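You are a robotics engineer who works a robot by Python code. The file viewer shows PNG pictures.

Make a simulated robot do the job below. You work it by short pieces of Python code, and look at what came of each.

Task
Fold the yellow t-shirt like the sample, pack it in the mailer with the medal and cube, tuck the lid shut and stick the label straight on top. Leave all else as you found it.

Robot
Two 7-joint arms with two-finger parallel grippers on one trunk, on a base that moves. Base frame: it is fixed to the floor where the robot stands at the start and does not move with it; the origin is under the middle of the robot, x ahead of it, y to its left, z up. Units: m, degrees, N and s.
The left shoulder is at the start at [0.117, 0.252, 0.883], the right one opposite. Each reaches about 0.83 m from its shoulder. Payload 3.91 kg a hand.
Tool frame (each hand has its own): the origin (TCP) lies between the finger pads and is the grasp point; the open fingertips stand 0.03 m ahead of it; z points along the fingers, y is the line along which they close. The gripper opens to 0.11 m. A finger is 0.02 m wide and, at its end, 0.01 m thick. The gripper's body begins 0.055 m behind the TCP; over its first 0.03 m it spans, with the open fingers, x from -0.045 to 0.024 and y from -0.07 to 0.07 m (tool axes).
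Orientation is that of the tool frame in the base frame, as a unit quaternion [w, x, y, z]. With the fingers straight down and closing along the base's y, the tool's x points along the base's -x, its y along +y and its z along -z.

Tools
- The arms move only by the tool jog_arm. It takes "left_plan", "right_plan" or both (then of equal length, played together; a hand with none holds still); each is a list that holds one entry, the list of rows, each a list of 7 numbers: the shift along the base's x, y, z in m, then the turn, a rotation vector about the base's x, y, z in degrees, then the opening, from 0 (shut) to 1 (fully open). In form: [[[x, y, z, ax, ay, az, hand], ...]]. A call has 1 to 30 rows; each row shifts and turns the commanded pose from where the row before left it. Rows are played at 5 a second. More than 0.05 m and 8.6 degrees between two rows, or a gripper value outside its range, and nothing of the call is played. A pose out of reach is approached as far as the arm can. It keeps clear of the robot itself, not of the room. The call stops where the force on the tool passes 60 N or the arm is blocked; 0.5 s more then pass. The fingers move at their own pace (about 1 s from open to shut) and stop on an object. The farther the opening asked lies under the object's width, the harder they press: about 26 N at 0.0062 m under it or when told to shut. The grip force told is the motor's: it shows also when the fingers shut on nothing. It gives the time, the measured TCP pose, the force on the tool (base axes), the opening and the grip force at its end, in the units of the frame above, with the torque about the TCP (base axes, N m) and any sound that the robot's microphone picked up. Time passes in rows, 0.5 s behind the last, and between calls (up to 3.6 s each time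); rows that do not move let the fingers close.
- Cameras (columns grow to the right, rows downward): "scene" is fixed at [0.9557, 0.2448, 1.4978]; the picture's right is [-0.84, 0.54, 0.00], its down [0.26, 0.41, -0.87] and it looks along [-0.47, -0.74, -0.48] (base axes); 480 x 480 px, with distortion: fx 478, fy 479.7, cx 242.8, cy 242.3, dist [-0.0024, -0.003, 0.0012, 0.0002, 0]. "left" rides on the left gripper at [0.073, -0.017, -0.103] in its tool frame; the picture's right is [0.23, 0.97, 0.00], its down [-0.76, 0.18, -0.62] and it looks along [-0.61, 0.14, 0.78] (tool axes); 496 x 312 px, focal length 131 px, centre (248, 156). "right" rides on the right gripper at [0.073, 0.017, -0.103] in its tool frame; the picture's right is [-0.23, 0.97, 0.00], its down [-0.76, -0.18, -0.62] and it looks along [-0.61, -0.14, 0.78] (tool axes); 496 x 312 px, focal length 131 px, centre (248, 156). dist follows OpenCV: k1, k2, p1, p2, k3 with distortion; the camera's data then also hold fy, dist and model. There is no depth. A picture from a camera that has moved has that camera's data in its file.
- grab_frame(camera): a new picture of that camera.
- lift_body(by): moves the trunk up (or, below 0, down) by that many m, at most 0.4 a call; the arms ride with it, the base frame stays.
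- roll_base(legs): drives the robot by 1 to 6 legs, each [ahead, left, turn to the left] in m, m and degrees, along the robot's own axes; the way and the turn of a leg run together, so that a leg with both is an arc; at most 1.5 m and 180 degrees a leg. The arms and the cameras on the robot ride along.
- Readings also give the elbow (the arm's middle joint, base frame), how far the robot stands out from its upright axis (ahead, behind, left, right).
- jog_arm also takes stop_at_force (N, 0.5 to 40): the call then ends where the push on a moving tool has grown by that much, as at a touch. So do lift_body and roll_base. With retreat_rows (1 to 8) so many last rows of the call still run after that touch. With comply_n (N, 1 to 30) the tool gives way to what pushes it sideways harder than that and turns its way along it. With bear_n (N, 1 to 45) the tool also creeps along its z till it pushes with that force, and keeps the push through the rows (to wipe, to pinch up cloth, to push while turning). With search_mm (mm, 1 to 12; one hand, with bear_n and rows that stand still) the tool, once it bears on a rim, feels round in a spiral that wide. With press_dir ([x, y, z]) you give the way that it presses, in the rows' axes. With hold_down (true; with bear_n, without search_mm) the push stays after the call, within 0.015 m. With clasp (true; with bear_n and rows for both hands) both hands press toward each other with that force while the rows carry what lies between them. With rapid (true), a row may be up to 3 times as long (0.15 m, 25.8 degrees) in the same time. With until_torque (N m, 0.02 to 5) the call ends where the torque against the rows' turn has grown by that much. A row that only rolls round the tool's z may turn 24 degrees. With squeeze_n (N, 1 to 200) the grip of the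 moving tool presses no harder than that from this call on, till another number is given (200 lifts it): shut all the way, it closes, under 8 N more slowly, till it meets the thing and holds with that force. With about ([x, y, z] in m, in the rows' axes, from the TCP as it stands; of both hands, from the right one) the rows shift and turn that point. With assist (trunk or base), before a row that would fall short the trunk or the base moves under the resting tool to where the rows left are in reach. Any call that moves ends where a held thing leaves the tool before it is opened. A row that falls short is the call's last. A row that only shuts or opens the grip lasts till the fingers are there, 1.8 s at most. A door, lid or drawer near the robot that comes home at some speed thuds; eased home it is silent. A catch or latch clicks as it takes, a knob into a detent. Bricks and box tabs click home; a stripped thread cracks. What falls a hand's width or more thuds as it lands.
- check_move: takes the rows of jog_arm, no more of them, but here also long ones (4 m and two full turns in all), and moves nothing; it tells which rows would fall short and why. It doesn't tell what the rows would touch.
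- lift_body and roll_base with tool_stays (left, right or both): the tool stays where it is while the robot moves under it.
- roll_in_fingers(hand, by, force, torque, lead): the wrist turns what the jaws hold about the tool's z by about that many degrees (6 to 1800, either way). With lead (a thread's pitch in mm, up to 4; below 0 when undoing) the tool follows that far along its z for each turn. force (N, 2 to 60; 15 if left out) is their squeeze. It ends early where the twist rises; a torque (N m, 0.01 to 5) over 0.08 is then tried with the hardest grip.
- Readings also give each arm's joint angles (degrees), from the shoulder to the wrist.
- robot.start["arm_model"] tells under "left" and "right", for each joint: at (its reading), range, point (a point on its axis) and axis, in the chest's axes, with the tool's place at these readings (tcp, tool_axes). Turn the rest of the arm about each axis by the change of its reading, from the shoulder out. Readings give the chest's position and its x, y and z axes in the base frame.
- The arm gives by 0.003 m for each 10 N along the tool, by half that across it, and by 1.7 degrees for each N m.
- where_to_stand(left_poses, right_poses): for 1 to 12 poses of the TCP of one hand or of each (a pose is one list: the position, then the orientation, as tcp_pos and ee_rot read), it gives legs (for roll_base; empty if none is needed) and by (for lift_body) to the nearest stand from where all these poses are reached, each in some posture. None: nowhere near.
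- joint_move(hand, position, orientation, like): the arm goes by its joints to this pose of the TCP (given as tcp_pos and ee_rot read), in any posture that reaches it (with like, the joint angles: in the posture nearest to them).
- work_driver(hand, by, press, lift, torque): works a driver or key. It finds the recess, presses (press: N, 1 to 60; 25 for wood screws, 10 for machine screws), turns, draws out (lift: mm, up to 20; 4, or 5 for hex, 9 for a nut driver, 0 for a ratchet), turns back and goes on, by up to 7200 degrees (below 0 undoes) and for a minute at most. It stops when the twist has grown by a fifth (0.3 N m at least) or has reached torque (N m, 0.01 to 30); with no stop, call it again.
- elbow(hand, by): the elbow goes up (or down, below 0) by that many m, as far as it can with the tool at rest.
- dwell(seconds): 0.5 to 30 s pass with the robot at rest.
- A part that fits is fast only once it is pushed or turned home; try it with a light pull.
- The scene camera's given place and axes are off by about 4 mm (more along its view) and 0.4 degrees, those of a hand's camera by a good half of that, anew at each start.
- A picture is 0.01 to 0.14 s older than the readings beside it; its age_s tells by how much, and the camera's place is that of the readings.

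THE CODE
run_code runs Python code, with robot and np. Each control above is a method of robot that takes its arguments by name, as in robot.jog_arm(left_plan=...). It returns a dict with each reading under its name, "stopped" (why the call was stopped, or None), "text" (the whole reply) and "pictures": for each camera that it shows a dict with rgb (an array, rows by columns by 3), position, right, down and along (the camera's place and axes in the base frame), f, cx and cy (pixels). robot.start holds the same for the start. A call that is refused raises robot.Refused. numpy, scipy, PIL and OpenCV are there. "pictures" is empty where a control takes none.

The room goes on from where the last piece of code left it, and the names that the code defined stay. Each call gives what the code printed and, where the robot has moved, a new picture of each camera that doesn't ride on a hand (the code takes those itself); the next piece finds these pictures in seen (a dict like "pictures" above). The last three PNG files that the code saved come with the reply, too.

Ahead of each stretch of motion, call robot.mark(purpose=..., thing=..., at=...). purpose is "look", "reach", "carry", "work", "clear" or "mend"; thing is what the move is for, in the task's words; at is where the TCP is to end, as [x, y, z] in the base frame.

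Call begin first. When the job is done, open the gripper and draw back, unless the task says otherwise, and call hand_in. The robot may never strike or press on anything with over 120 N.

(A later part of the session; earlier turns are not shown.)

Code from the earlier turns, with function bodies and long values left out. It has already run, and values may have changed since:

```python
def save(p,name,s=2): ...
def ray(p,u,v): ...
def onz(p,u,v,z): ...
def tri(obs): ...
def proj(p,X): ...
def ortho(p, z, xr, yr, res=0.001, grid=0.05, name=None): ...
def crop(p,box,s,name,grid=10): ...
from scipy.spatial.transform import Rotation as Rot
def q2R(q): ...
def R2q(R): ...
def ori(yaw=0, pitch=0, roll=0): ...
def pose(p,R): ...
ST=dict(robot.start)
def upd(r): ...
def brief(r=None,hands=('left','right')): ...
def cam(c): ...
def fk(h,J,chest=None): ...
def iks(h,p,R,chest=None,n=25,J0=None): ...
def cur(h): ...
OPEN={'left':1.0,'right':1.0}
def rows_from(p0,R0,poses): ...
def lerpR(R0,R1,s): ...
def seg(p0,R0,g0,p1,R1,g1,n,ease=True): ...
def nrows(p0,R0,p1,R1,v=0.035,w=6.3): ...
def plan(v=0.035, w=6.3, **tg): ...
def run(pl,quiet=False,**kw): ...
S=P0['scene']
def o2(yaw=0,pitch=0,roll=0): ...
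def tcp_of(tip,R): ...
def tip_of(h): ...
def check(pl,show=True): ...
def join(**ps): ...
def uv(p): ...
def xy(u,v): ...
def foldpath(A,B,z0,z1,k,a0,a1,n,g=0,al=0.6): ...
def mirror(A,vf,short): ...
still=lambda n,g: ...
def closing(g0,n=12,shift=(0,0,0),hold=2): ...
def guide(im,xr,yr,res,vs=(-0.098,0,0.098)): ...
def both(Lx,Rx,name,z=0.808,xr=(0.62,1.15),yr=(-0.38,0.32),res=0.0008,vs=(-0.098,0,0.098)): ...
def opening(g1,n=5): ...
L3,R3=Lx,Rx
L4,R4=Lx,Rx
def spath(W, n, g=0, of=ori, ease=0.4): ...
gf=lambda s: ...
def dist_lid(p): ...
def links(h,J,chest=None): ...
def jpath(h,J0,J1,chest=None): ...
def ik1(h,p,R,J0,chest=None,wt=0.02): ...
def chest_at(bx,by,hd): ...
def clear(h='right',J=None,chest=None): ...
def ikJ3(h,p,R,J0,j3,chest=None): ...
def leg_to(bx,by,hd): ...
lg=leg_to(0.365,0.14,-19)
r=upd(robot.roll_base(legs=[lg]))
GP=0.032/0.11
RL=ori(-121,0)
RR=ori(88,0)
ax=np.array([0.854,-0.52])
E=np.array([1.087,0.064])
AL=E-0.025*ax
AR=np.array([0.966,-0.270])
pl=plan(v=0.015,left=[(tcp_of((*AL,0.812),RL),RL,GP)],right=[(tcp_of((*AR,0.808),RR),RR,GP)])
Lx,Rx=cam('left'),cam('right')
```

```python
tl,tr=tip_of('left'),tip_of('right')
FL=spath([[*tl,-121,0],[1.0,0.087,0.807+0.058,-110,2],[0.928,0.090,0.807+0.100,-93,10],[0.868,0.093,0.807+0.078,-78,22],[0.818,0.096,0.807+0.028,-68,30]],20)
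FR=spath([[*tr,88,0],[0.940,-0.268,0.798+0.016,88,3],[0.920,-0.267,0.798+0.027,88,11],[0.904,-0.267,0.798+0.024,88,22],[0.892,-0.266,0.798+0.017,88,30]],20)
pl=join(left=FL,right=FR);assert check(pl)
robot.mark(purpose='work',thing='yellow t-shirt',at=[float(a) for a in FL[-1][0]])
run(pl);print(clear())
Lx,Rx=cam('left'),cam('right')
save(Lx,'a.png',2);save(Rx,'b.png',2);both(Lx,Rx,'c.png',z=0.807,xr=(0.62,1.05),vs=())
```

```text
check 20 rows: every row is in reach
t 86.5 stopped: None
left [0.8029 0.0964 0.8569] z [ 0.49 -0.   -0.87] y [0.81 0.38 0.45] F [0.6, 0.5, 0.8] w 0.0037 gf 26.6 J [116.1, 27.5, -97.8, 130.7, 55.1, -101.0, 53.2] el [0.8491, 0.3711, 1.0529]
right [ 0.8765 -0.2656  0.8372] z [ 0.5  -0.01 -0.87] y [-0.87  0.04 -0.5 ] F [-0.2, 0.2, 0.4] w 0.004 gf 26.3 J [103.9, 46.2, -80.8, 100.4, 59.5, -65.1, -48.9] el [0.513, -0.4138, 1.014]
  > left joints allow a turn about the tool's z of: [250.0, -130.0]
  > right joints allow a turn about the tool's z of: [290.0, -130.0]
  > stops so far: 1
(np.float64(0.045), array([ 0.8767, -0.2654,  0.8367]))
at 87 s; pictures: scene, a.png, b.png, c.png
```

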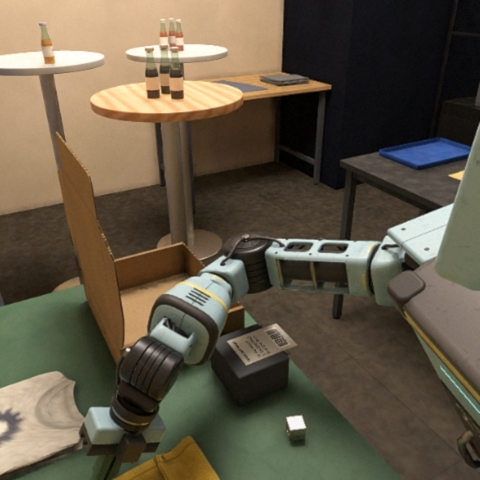

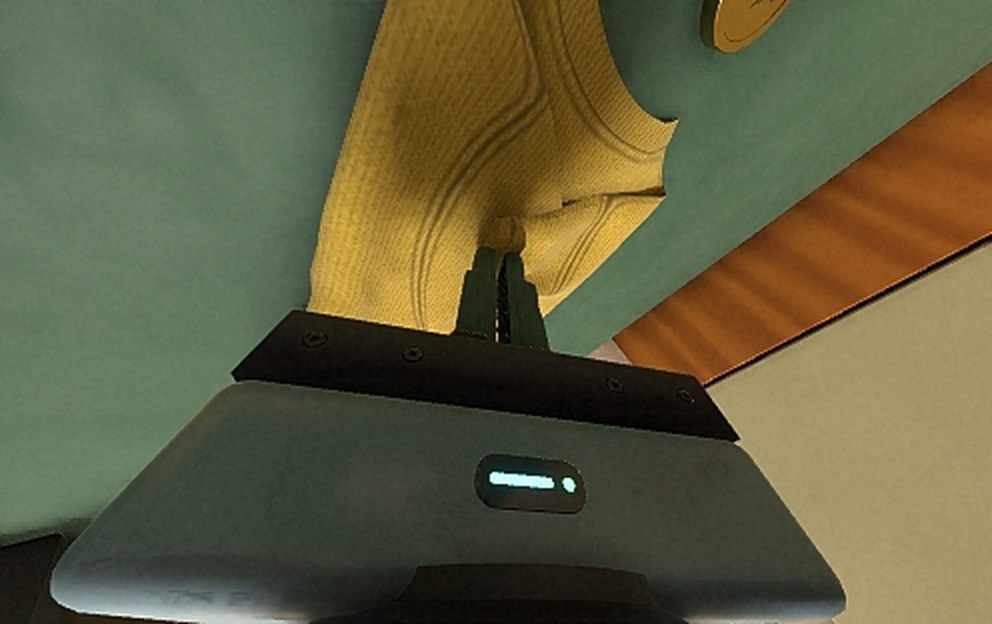

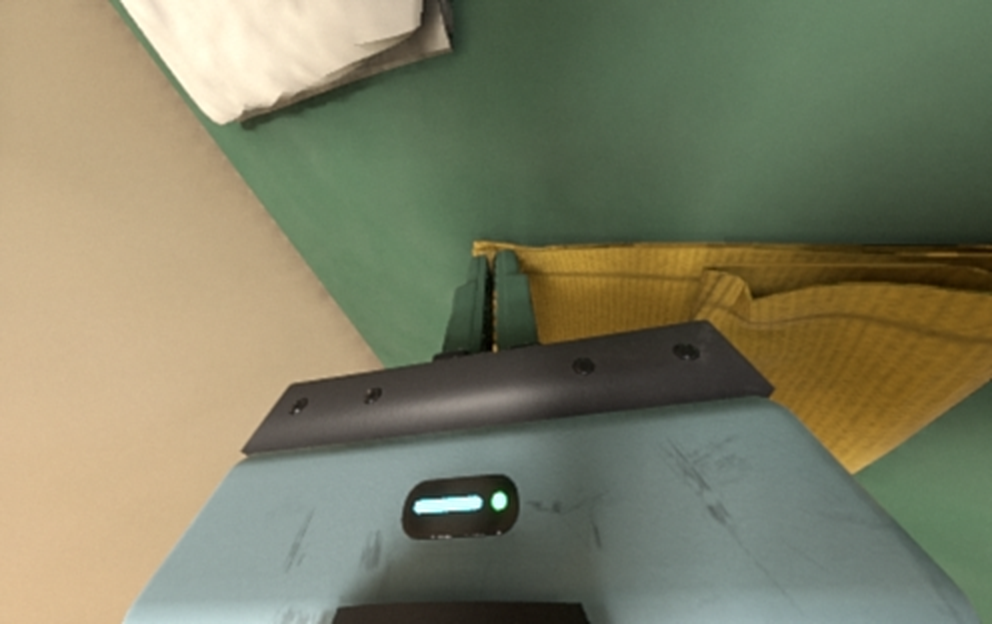

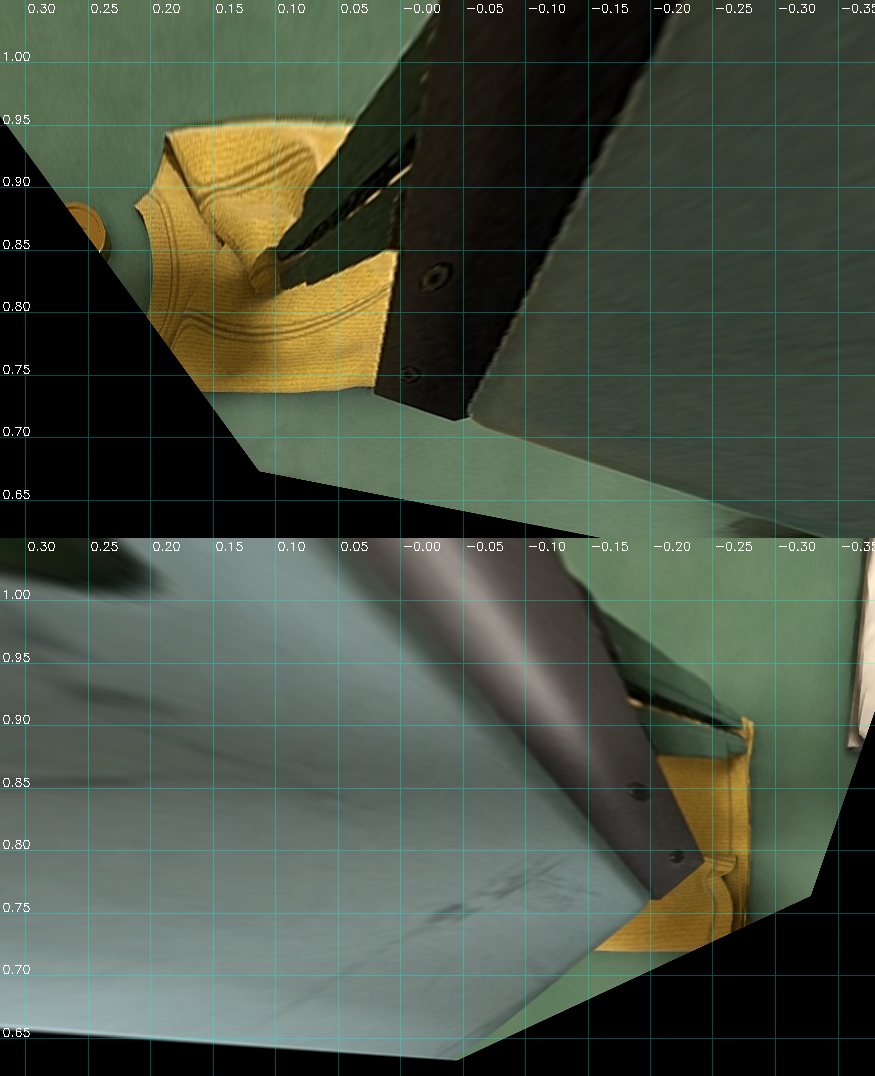

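```python
tl,tr=tip_of('left'),tip_of('right')
g3=0.026/0.11
gf=lambda s:np.clip((s-0.2)/0.4,0,1)*g3
FL=spath([[*tl,-68,30],[0.800,0.097,0.827,-66,17],[0.775,0.093,0.825,-65,2],[0.745,0.084,0.828,-65,-8]],12,g=gf,ease=0)
FR=spath([[*tr,88,30],[0.873,-0.266,0.811,88,17],[0.850,-0.265,0.808,88,3],[0.818,-0.264,0.810,88,-6]],12,g=gf,ease=0)
FL+=seg(*FL[-1],tcp_of((0.742,0.084,0.865),ori(-65,-6)),ori(-65,-6),g3,2,False);FR+=seg(*FR[-1],tcp_of((0.815,-0.26,0.85),ori(88,-4)),ori(88,-4),g3,2,False)
FL+=seg(*FL[-1],(0.84,0.17,0.98),ori(-75,0),g3,6);FR+=seg(*FR[-1],(0.79,-0.14,0.98),ori(70,0),g3,6)
pl=join(left=FL,right=FR);assert check(pl)
robot.mark(purpose='clear',thing='yellow t-shirt',at=[0.84,0.17,0.98])
run(pl);print(clear())
Lx,Rx=cam('left'),cam('right')
save(Lx,'a.png',2);save(Rx,'b.png',2);both(Lx,Rx,'c.png',z=0.807,xr=(0.62,1.05),vs=())
```

```text
check 20 rows: every row is in reach
t 91.0 stopped: None
left [0.8403 0.1708 0.9799] z [ 0.01 -0.01 -1.  ] y [0.97 0.26 0.  ] F [0.7, 1.0, 0.7] w 0.0245 gf 0.1 J [121.0, 45.1, -74.2, 118.9, 97.5, -103.5, 18.5] el [0.828, 0.4712, 1.093]
right [ 0.79   -0.1399  0.9794] z [ 0. -0. -1.] y [-0.94  0.34 -0.  ] F [0.0, -0.1, -0.5] w 0.0251 gf 0.0 J [124.8, 31.5, -80.2, 103.5, 95.8, -100.9, -16.3] el [0.5889, -0.3651, 1.1093]
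  > left joints allow a turn about the tool's z of: [190.0, -150.0]
  > right joints allow a turn about the tool's z of: [190.0, -150.0]
  > stops so far: 1
(np.float64(0.105), array([ 0.7903, -0.1394,  0.9797]))
at 91 s; pictures: scene, a.png, b.png, c.png
```

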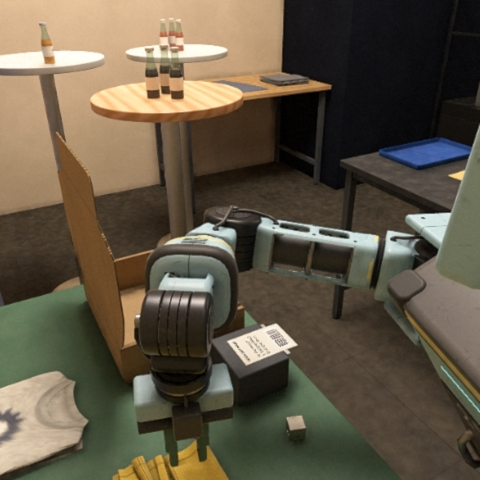

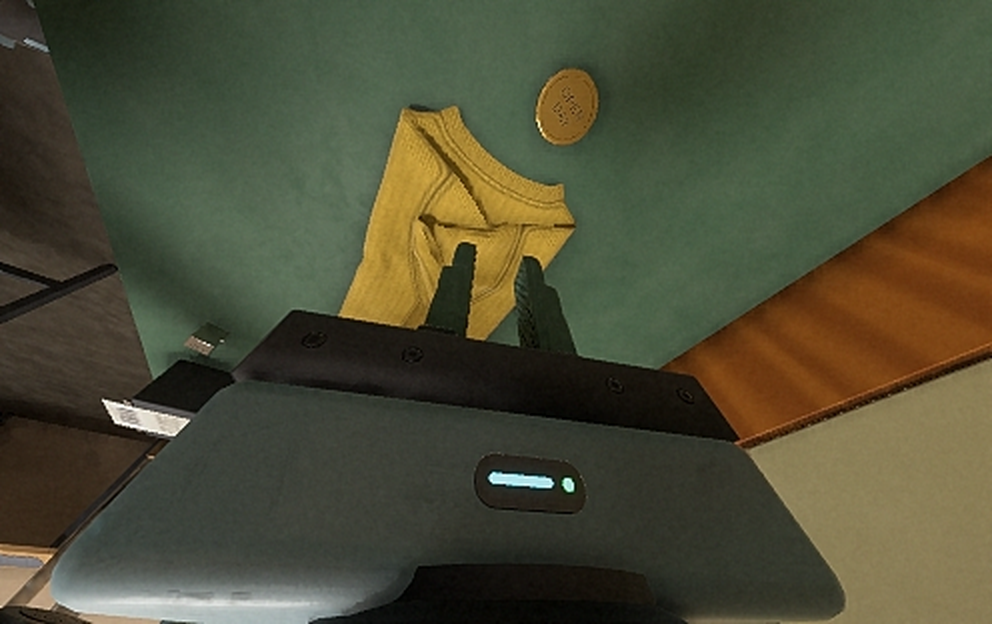

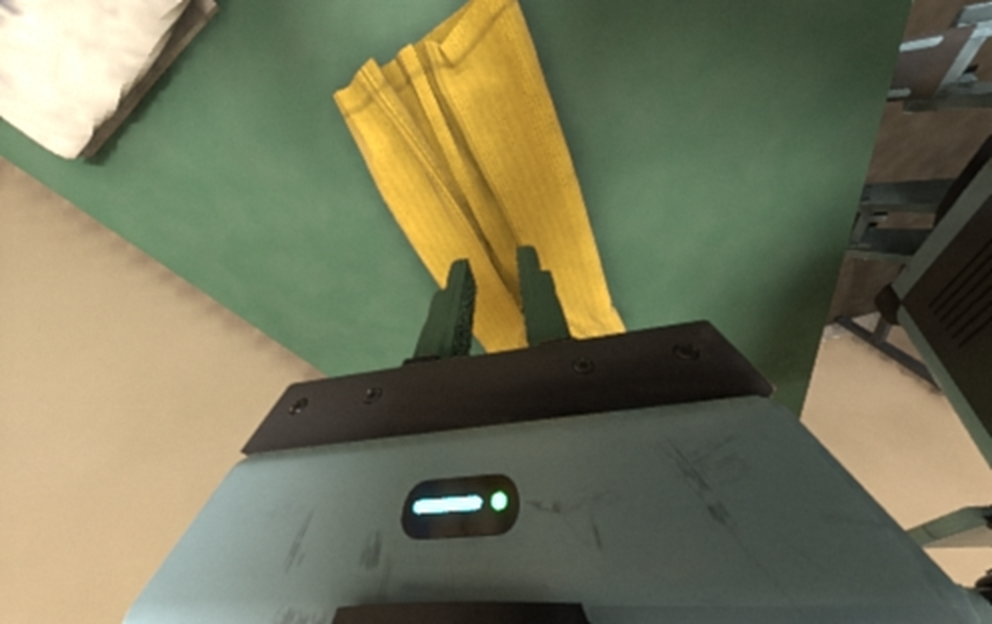

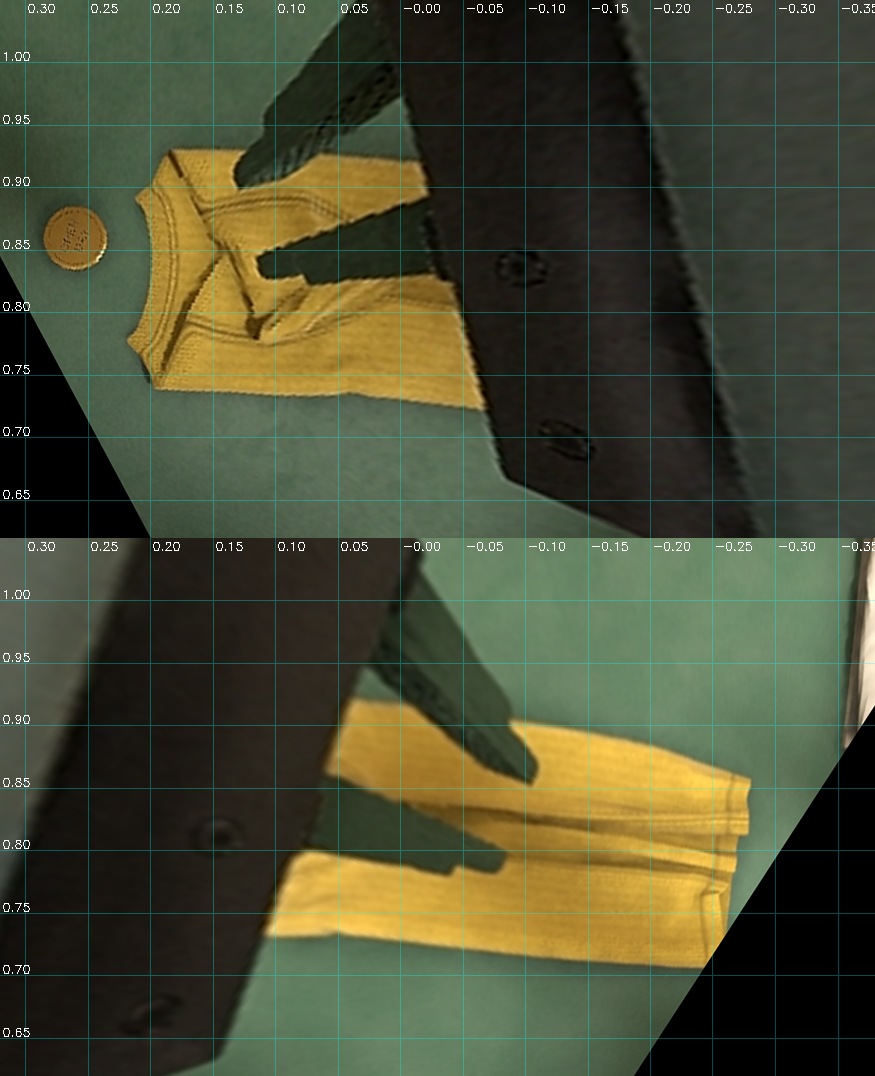

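```python
L5,R5=Lx,Rx;S5=cam('scene')
crop(R5,(150,0,300,110),8,'a.png');crop(S5,(95,425,235,480),9,'b.png');crop(L5,(160,40,310,170),7,'c.png')
```

```text
at 91 s; pictures: a.png, b.png, c.png
```

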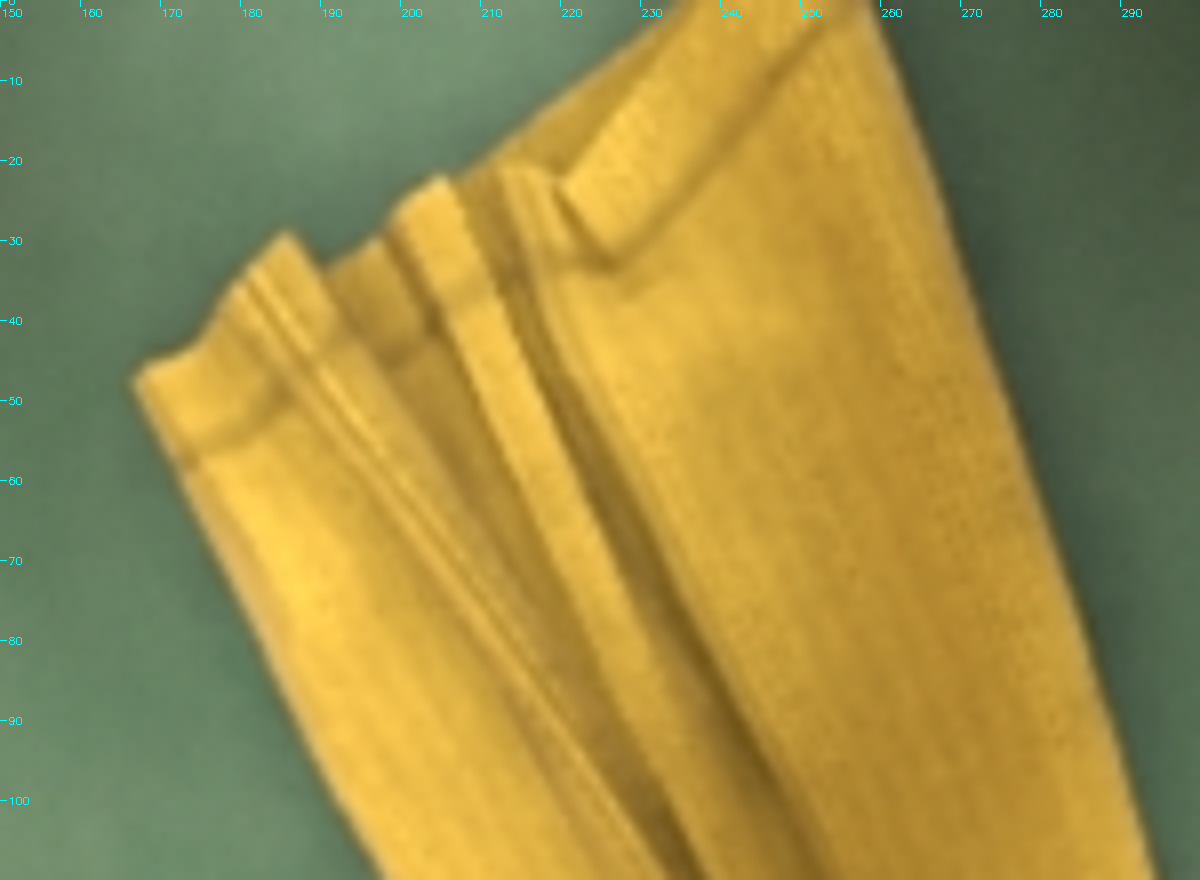

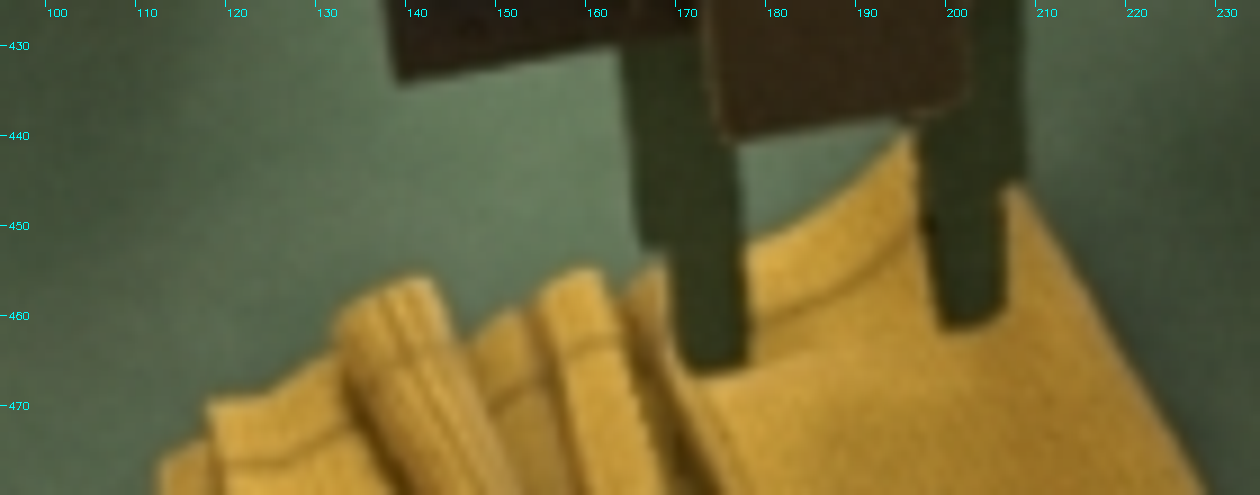

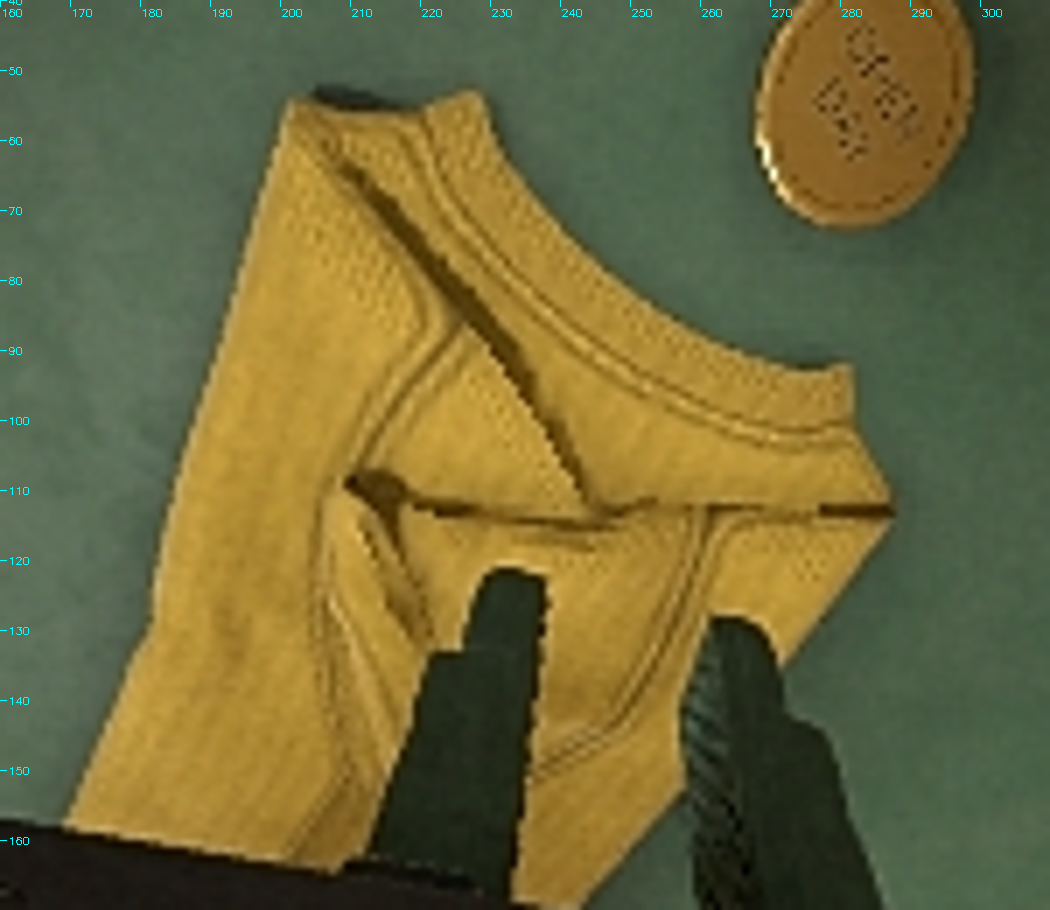

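```python
gs=0.062/0.11;RR=ori(84,2.5)
pl=plan(right=[(tcp_of((0.790,-0.250,0.845),RR),RR,gs)]);assert check(pl)
robot.mark(purpose='mend',thing='yellow t-shirt',at=[0.81,-0.252,0.833])
run(pl)
Rx=cam('right');crop(Rx,(150,50,350,180),6,'a.png');ortho(Rx,0.808,(0.68,0.92),(-0.32,-0.1),0.0003,grid=0.02,name='b.png');
```

```text
check 5 rows: every row is in reach
t 92.5 stopped: None
right [ 0.7894 -0.2507  0.8745] z [ 0.04  0.   -1.  ] y [-0.99  0.1  -0.04] F [-0.3, 0.0, -0.6] w 0.062 gf 0.2 J [114.6, 46.2, -85.0, 103.2, 84.6, -89.6, -46.1] el [0.521, -0.4171, 1.059]
  > right joints allow a turn about the tool's z of: [220.0, -120.0]
  > stops so far: 1
at 92 s; pictures: scene, a.png, b.png
```

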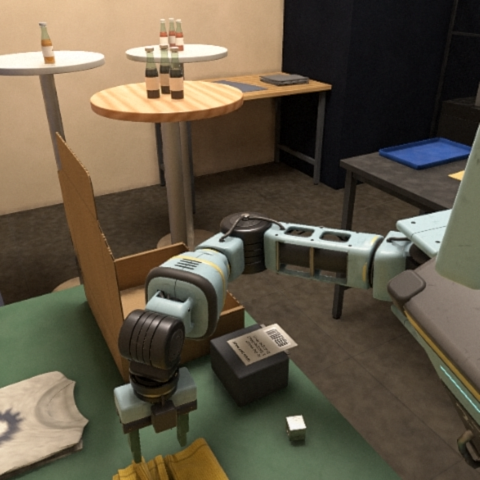

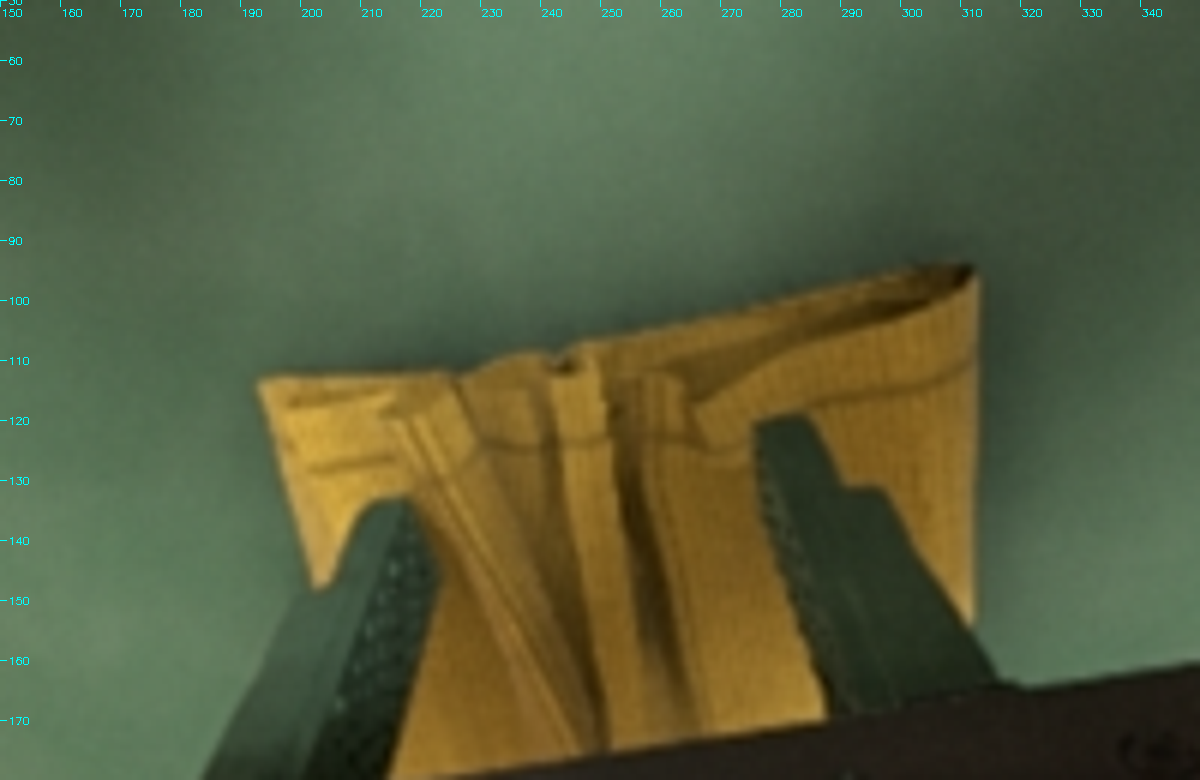

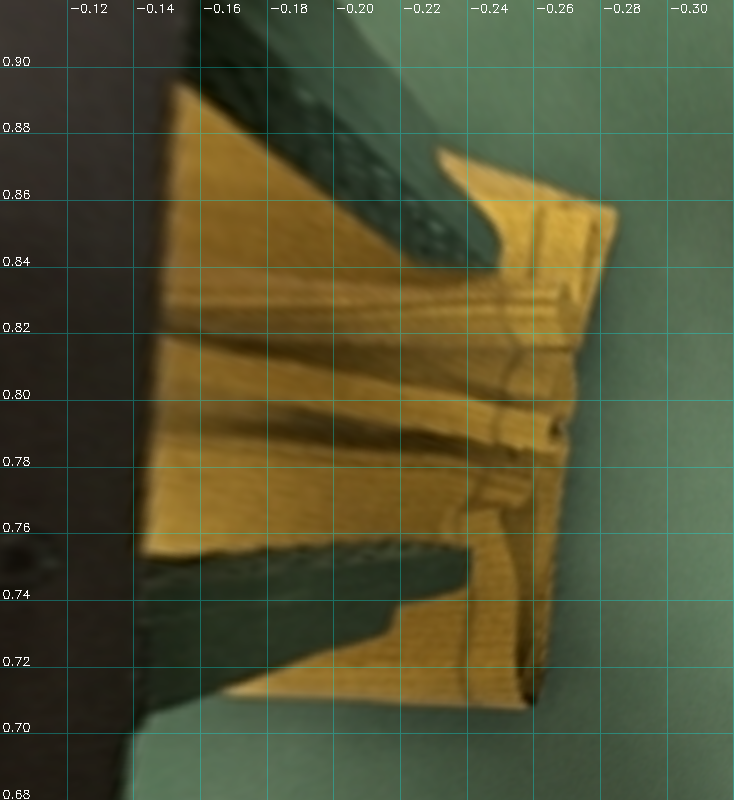

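```python
run(plan(v=0.015,right=[(tcp_of((0.790,-0.245,0.812),RR),RR,gs)]),quiet=True)
t0=np.array(ST['right_torque']);f0=np.array(ST['right_wrist_force'])
run({'right':still(7,gs)},bear_n=7,press_dir=[0,0,-1])
print(tip_of('right'),np.array(ST['right_torque'])-t0,np.array(ST['right_wrist_force'])-f0)
Rx=cam('right');crop(Rx,(150,50,350,180),6,'a.png')
```

```text
t 95.0 stopped: None
right [ 0.7884 -0.2444  0.8339] z [ 0.04 -0.   -1.  ] y [-0.99  0.1  -0.04] F [-0.6, -0.6, 6.5] w 0.062 gf 0.3 J [110.4, 45.3, -86.4, 103.0, 80.4, -86.1, -45.1] el [0.523, -0.4129, 1.039]
  > right joints allow a turn about the tool's z of: [220.0, -120.0]
  > stops so far: 1
[ 0.7897 -0.2445  0.8039] [-0.03  0.2   0.01] [-0.4 -0.4  7.1]
at 95 s; pictures: scene, a.png
```

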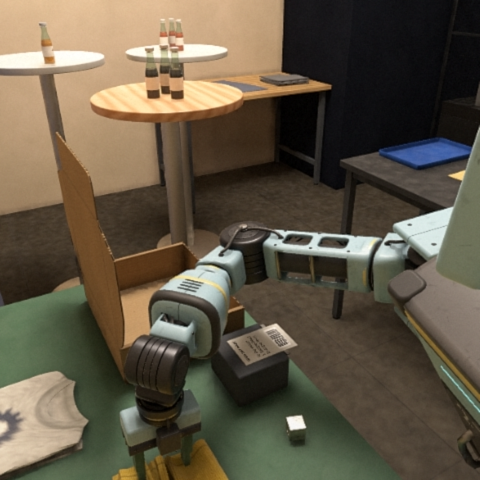

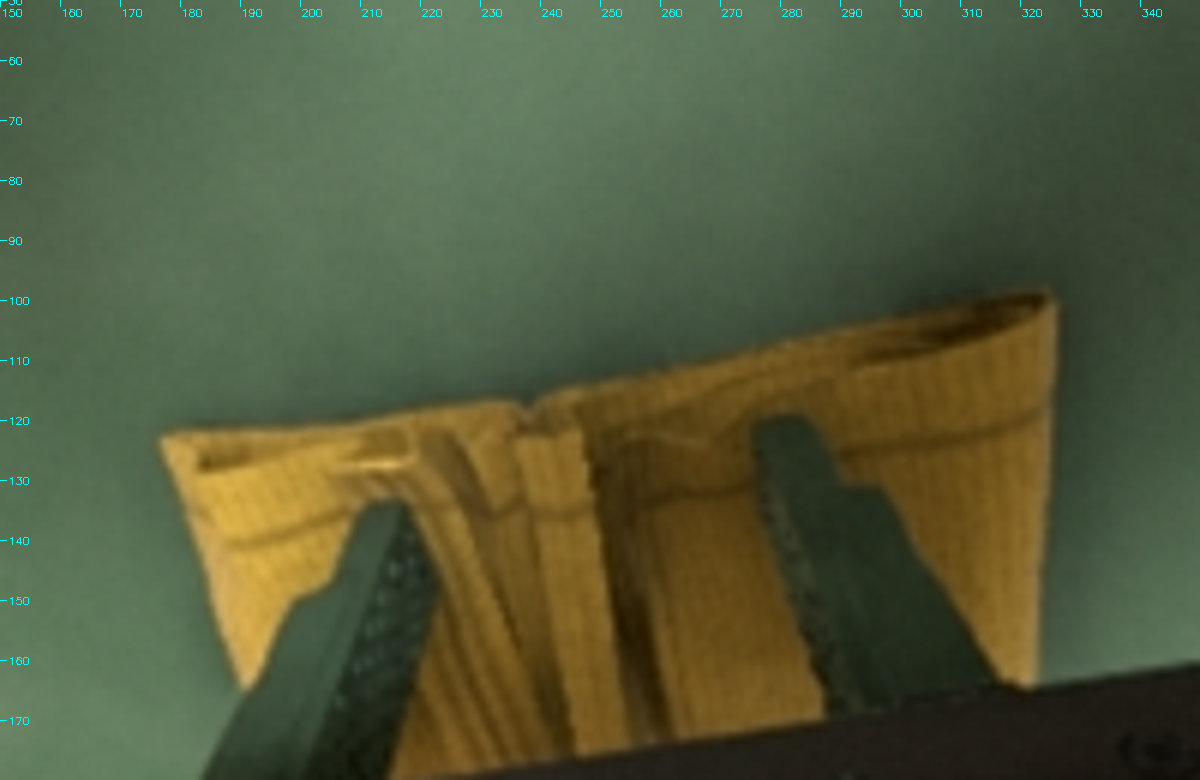

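```python
n=10;g1=0.098/0.11
rows=[[0,0,0,0,0.7,0,gs],[0,0,0,0,0.6,0,gs]]+[[0.025/n,-0.001/n,0,0,0.03,0,gs+(g1-gs)*(i+1)/n] for i in range(n)]
run({'right':rows},bear_n=6,press_dir=[0,0,-1])
print(np.array(ST['right_torque'])-t0)
Rx=cam('right');crop(Rx,(150,50,350,180),6,'a.png');ortho(Rx,0.806,(0.68,0.94),(-0.32,-0.1),0.0003,grid=0.02,name='b.png');
```

```text
t 97.8 stopped: None
right [ 0.8125 -0.2452  0.8334] z [ 0.02 -0.   -1.  ] y [-0.99  0.11 -0.02] F [-2.1, 0.0, 6.3] w 0.098 gf 0.1 J [110.7, 41.2, -86.0, 95.7, 81.5, -87.3, -48.2] el [0.5433, -0.4, 1.0379]
  > right joints allow a turn about the tool's z of: [220.0, -120.0]
  > stops so far: 1
[-0.03  0.15  0.01]
at 98 s; pictures: scene, a.png, b.png
```

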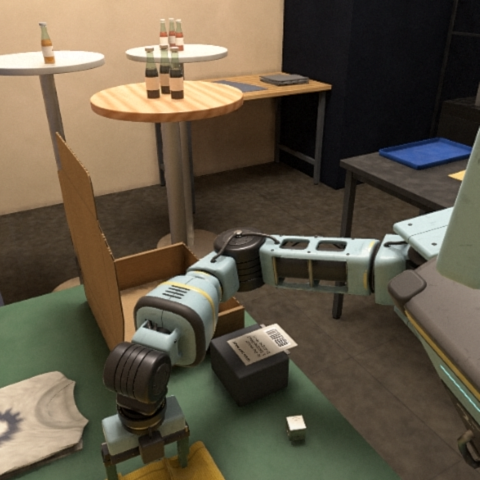

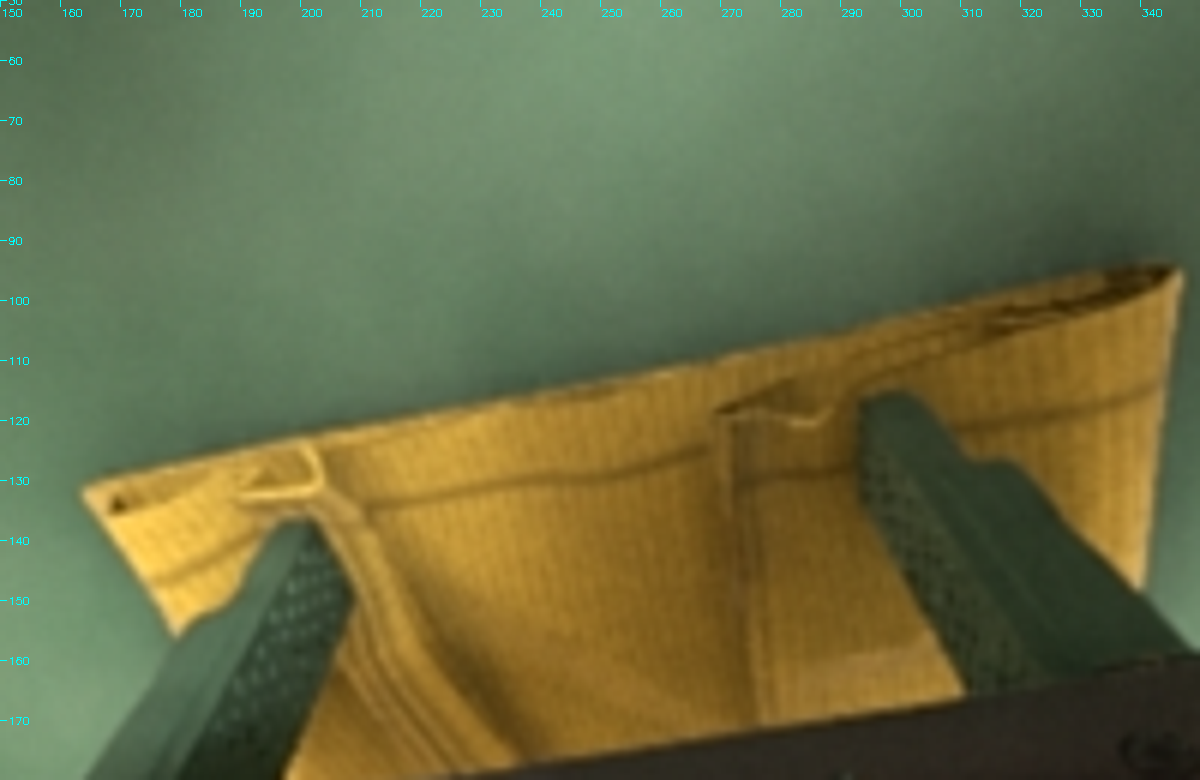

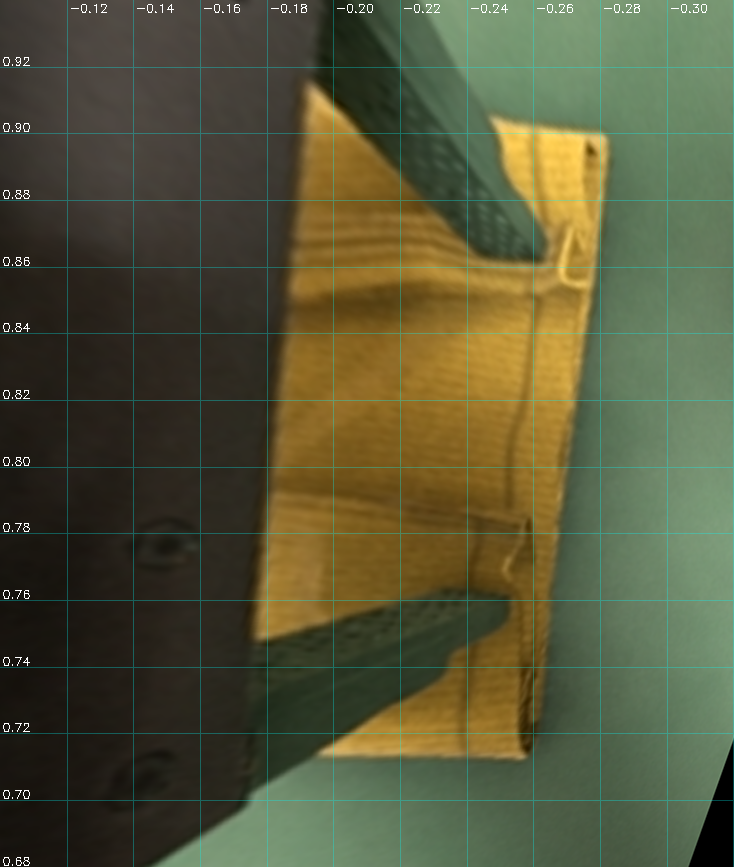

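```python
print('sample (R5): far-left top',onz(R5,75/2,158/2,0.812),'near-left bottom',onz(R5,217/2,8/2,0.801))
print('sample (R4): near-left bottom',onz(R4,460/3,108/3,0.801),'near-left top',onz(R4,420/3,88/3,0.815))
print('sample (R3): neck',onz(R3,304/2,292/2,0.812),onz(R3,373/2,265/2,0.812),' S neck',onz(S,88.5,421,0.815),onz(S,75.3,381.5,0.815),'S corner',onz(S,82.5,448.5,0.803))
for bx in (0.365,0.385):
  for by in (0.0,-0.04):
    for hd in (-8,-14,-19):
        ch=chest_at(bx,by,hd);o=[]
        for h,p,R,J_ in (('left',(0.885,-0.255,0.835),ori(174,0),[116,0,-90,40,90,-90,-140]),('right',(0.755,0.165,0.85),ori(-3,0,-18),[116,-10,-90,40,90,-90,0]),('right',(0.755,0.22,0.845),ori(-3,0,4),[116,-10,-90,40,90,-90,0]),
                      ('right',(0.915,0.0,0.835),ori(87,-12),[116,-10,-90,40,90,-90,-70])):
            J,e=ik1(h,np.array(p),R,np.array(J_),ch);o.append((round(float(e),1),int(J[1]),int(J[3]),int(J[6])))
        print(bx,by,hd,o)
```

```text
sample (R5): far-left top [ 1.0882 -0.3783  0.812 ] near-left bottom [ 0.8873 -0.3575  0.801 ]
sample (R4): near-left bottom [ 0.886  -0.3593  0.801 ] near-left top [ 0.8884 -0.3641  0.815 ]
sample (R3): neck [ 0.8636 -0.5402  0.812 ] [ 0.8472 -0.3989  0.812 ]  S neck [ 0.8672 -0.3949  0.815 ] [ 0.8601 -0.5021  0.815 ] S corner [ 0.8916 -0.3548  0.803 ]
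0.365 0.0 -8 [(2.1, -22, 39, -116), (5.5, -22, 74, 91), (4.1, -22, 74, 91), (0.0, -11, 44, -38)]
0.365 0.0 -14 [(0.0, -17, 39, -114), (8.7, -22, 78, 89), (7.2, -22, 78, 89), (0.8, -22, 32, -46)]
0.365 0.0 -19 [(0.0, -7, 52, -106), (11.3, -22, 82, 87), (9.8, -22, 81, 87), (3.3, -22, 39, -43)]
0.365 -0.04 -8 [(0.0, -18, 43, -115), (8.9, -22, 75, 92), (7.4, -22, 74, 92), (0.0, -21, 31, -42)]
0.365 -0.04 -14 [(0.0, -7, 56, -107), (12.1, -22, 79, 90), (10.6, -22, 78, 90), (2.9, -22, 37, -40)]
0.365 -0.04 -19 [(0.0, 1, 65, -102), (14.6, -22, 82, 88), (13.1, -22, 82, 88), (5.5, -22, 44, -39)]
0.385 0.0 -8 [(1.4, -22, 42, -112), (5.4, -22, 77, 94), (3.9, -22, 77, 94), (0.0, -7, 54, -32)]
0.385 0.0 -14 [(0.0, -15, 47, -108), (8.5, -22, 81, 92), (7.0, -22, 80, 92), (0.0, -19, 39, -41)]
0.385 0.0 -19 [(0.0, -6, 58, -102), (11.0, -22, 84, 90), (9.5, -22, 83, 89), (2.0, -22, 41, -41)]
0.385 -0.04 -8 [(0.0, -16, 50, -110), (8.8, -22, 77, 95), (7.3, -22, 77, 94), (0.0, -15, 44, -34)]
0.385 -0.04 -14 [(0.0, -5, 62, -103), (11.9, -22, 81, 92), (10.4, -22, 81, 92), (1.6, -22, 39, -38)]
0.385 -0.04 -19 [(0.0, 2, 70, -98), (14.4, -22, 85, 90), (12.9, -22, 84, 90), (4.3, -22, 46, -36)]
at 98 s; pictures: none, as the robot has not moved
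```

```python
GP=0.042/0.11
pr_,Rr=cur('right');pl_,Rl=cur('left')
RR=ori(-6,0,2);RL=ori(-186,0,2)
FR=seg(pr_,Rr,OPEN['right'],pr_+[0,0,0.035],Rr,OPEN['right'],3)
FR+=seg(*FR[-1],tcp_of((0.735,-0.238,0.85),RR),RR,GP,14)
FL=spath([[*tip_of('left'),-75,0,0],[0.87,0.09,0.935,-130,0,1],[0.885,0.01,0.91,-186,0,2]],17,g=GP)
pl=join(left=FL,right=FR);assert check(pl)
robot.mark(purpose='reach',thing='yellow t-shirt',at=[0.885,-0.256,0.833])
run(pl)
r=upd(robot.roll_base(legs=[leg_to(0.365,0.0,-17)],tool_stays='right'));brief(r);print(ST['robot x, y, heading'],clear())
Lx,Rx=cam('left'),cam('right')
save(Lx,'a.png',2);save(Rx,'b.png',2);both(Lx,Rx,'c.png',z=0.805,xr=(0.62,1.05),vs=())
```

```text
check 17 rows: every row is in reach
t 102.0 stopped: None
left [0.8852 0.0079 0.9396] z [ 0.    0.03 -1.  ] y [-0.1  -0.99 -0.03] F [0.9, 2.6, 0.9] w 0.0415 gf 0.0 J [121.6, 16.5, -82.9, 86.5, 90.0, -99.3, -97.1] el [0.8479, 0.3062, 1.09]
right [ 0.7354 -0.2393  0.8778] z [ 0.    0.04 -1.  ] y [0.11 0.99 0.04] F [0.4, 0.0, -0.1] w 0.0412 gf 0.0 J [110.8, 52.0, -80.1, 114.2, 86.5, -92.7, 48.8] el [0.4891, -0.432, 1.0481]
  > left joints allow a turn about the tool's z of: [70.0, -270.0]
  > right joints allow a turn about the tool's z of: [120.0, -220.0]
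  > stops so far: 1
t 105.6 stopped: None
left [ 0.8872 -0.1056  0.9397] z [ 0.    0.04 -1.  ] y [-0.07 -1.   -0.04] F [0.6, 2.2, 1.1] w 0.0415 gf 0.1 J [121.4, 16.5, -83.0, 86.5, 89.9, -99.1, -97.1] el [0.8388, 0.1911, 1.0909]
right [ 0.737  -0.2358  0.8778] z [-0.    0.04 -1.  ] y [0.1  0.99 0.04] F [0.1, -0.1, -0.4] w 0.0412 gf 0.0 J [110.7, 36.2, -81.5, 119.2, 84.8, -94.3, 70.9] el [0.5818, -0.508, 1.038]
  > stops so far: 1
[0.3671, 0.0052, -16.5] (np.float64(0.057), array([ 0.7373, -0.2355,  0.8776]))
at 106 s; pictures: scene, a.png, b.png, c.png
```

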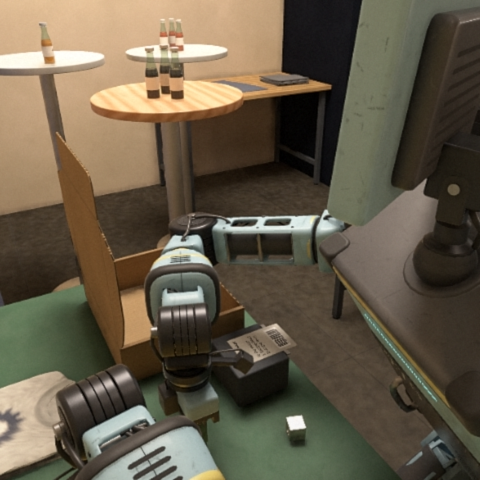

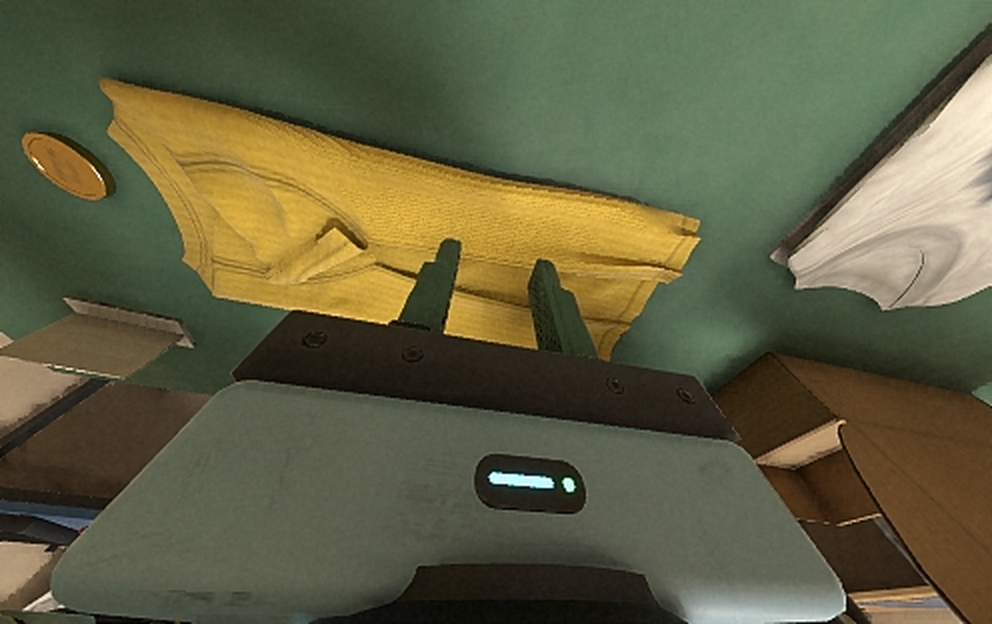

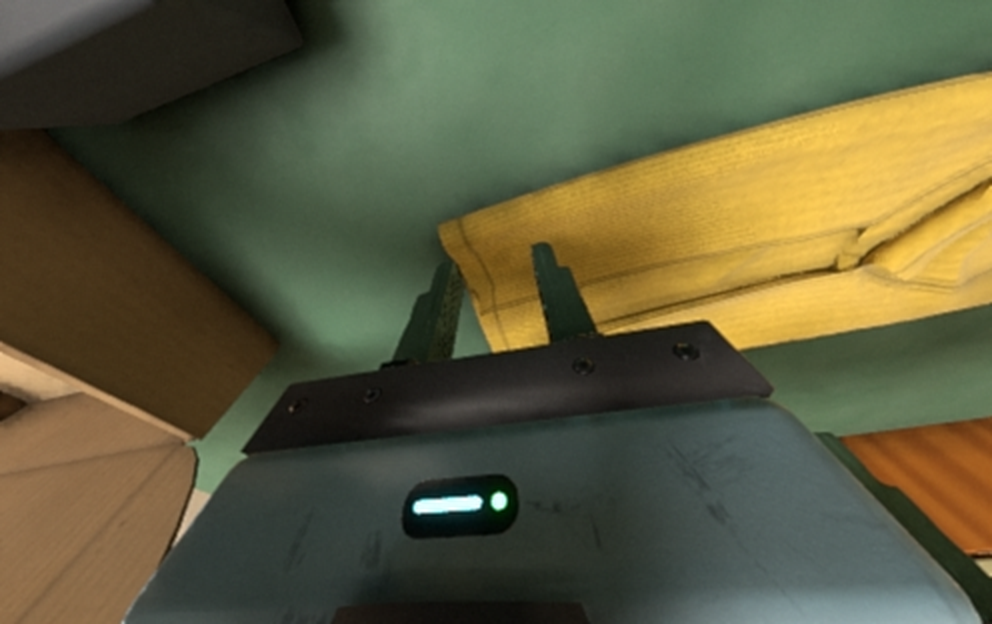

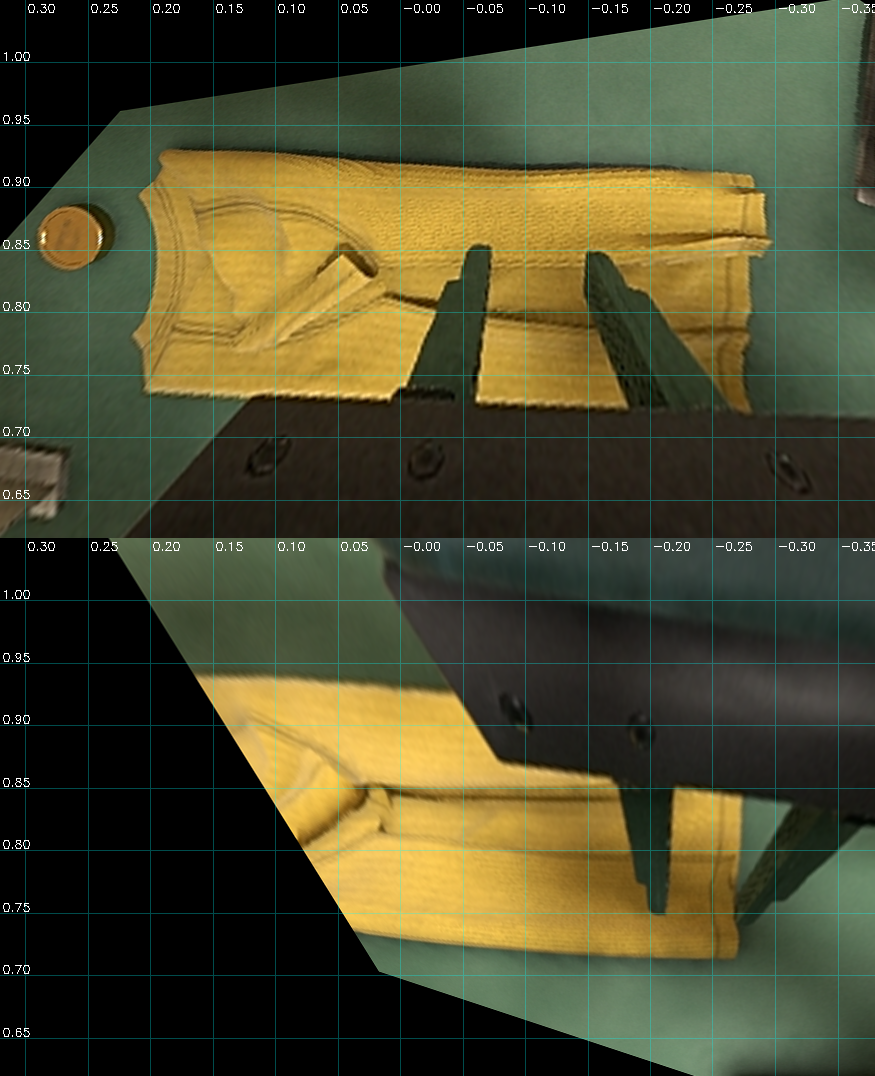

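```python
pl=plan(left=[(tcp_of((0.889,-0.262,0.855),RL),RL,GP)]);assert check(pl)
run(pl)
Lx,Rx=cam('left'),cam('right')
ortho(Lx,0.809,(0.78,0.94),(-0.33,-0.17),0.00025,grid=0.02,name='a.png');ortho(Rx,0.803,(0.68,0.84),(-0.33,-0.17),0.00025,grid=0.02,name='b.png');save(Lx,'c.png',2)
```

```text
check 5 rows: left hand would fall short: row 5 (row 5: the arm would meet the robot's body; short by 0.003 m and 0.0 degrees; no clear posture reaches the last pose from here; it does with the base 0.0 m ahead and -0.1 to the left; it does with the tool turned by [-2.0, -15.0, 0.0] degrees about the base axes; with assist the robot looks for a place from which the rows are in reach)
Traceback (most recent call last):
  File "code48", line 2, in <module>
    pl=plan(left=[(tcp_of((0.889,-0.262,0.855),RL),RL,GP)]);assert check(pl)
                                                                   ~~~~~^^^^
AssertionError
at 106 s; pictures: scene
```

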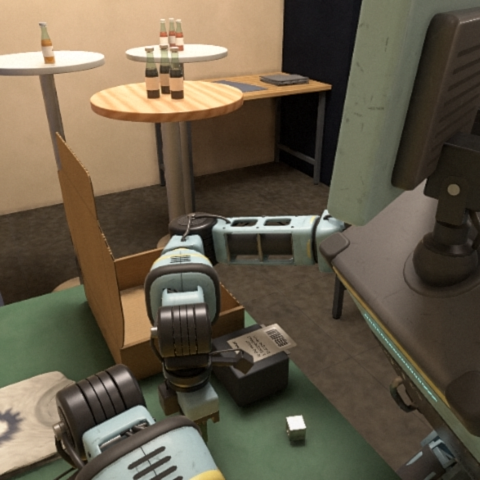

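```python
for pr,pl1 in ((12,0),(12,-5),(18,0),(0,8)):
    RR=ori(-6,pr,2);RL=ori(-186,pl1,2)
    print(pr,pl1,end=' ');check(plan(left=[(tcp_of((0.889,-0.262,0.855),RL),RL,GP),(tcp_of((0.889,-0.262,0.805),RL),RL,GP)],right=[(tcp_of((0.735,-0.243,0.845),RR),RR,GP),(tcp_of((0.735,-0.243,0.80),RR),RR,GP)]))
```

```text
12 0 check 7 rows: left hand would fall short: row 5 (row 5: the arm would meet the robot's body; short by 0.003 m and 0.0 degrees; the last pose is in reach with the trunk moved by -0.05 m; with assist the robot looks for a place from which the rows are in reach)
12 -5 check 7 rows: left hand would fall short: row 5 (row 5: the arm would meet the robot's body; short by 0.012 m and 0.0 degrees; no clear posture reaches the last pose from here; it does with the base 0.0 m ahead and -0.1 to the left; it does with the tool turned by [-12.0, -9.0, 1.0] degrees about the base axes; with assist the robot looks for a place from which the rows are in reach)
18 0 check 7 rows: left hand would fall short: row 5 (row 5: the arm would meet the robot's body; short by 0.003 m and 0.0 degrees; the last pose is in reach with the trunk moved by -0.05 m; with assist the robot looks for a place from which the rows are in reach)
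0 8 check 7 rows: every row is in reach
at 106 s; pictures: scene
```

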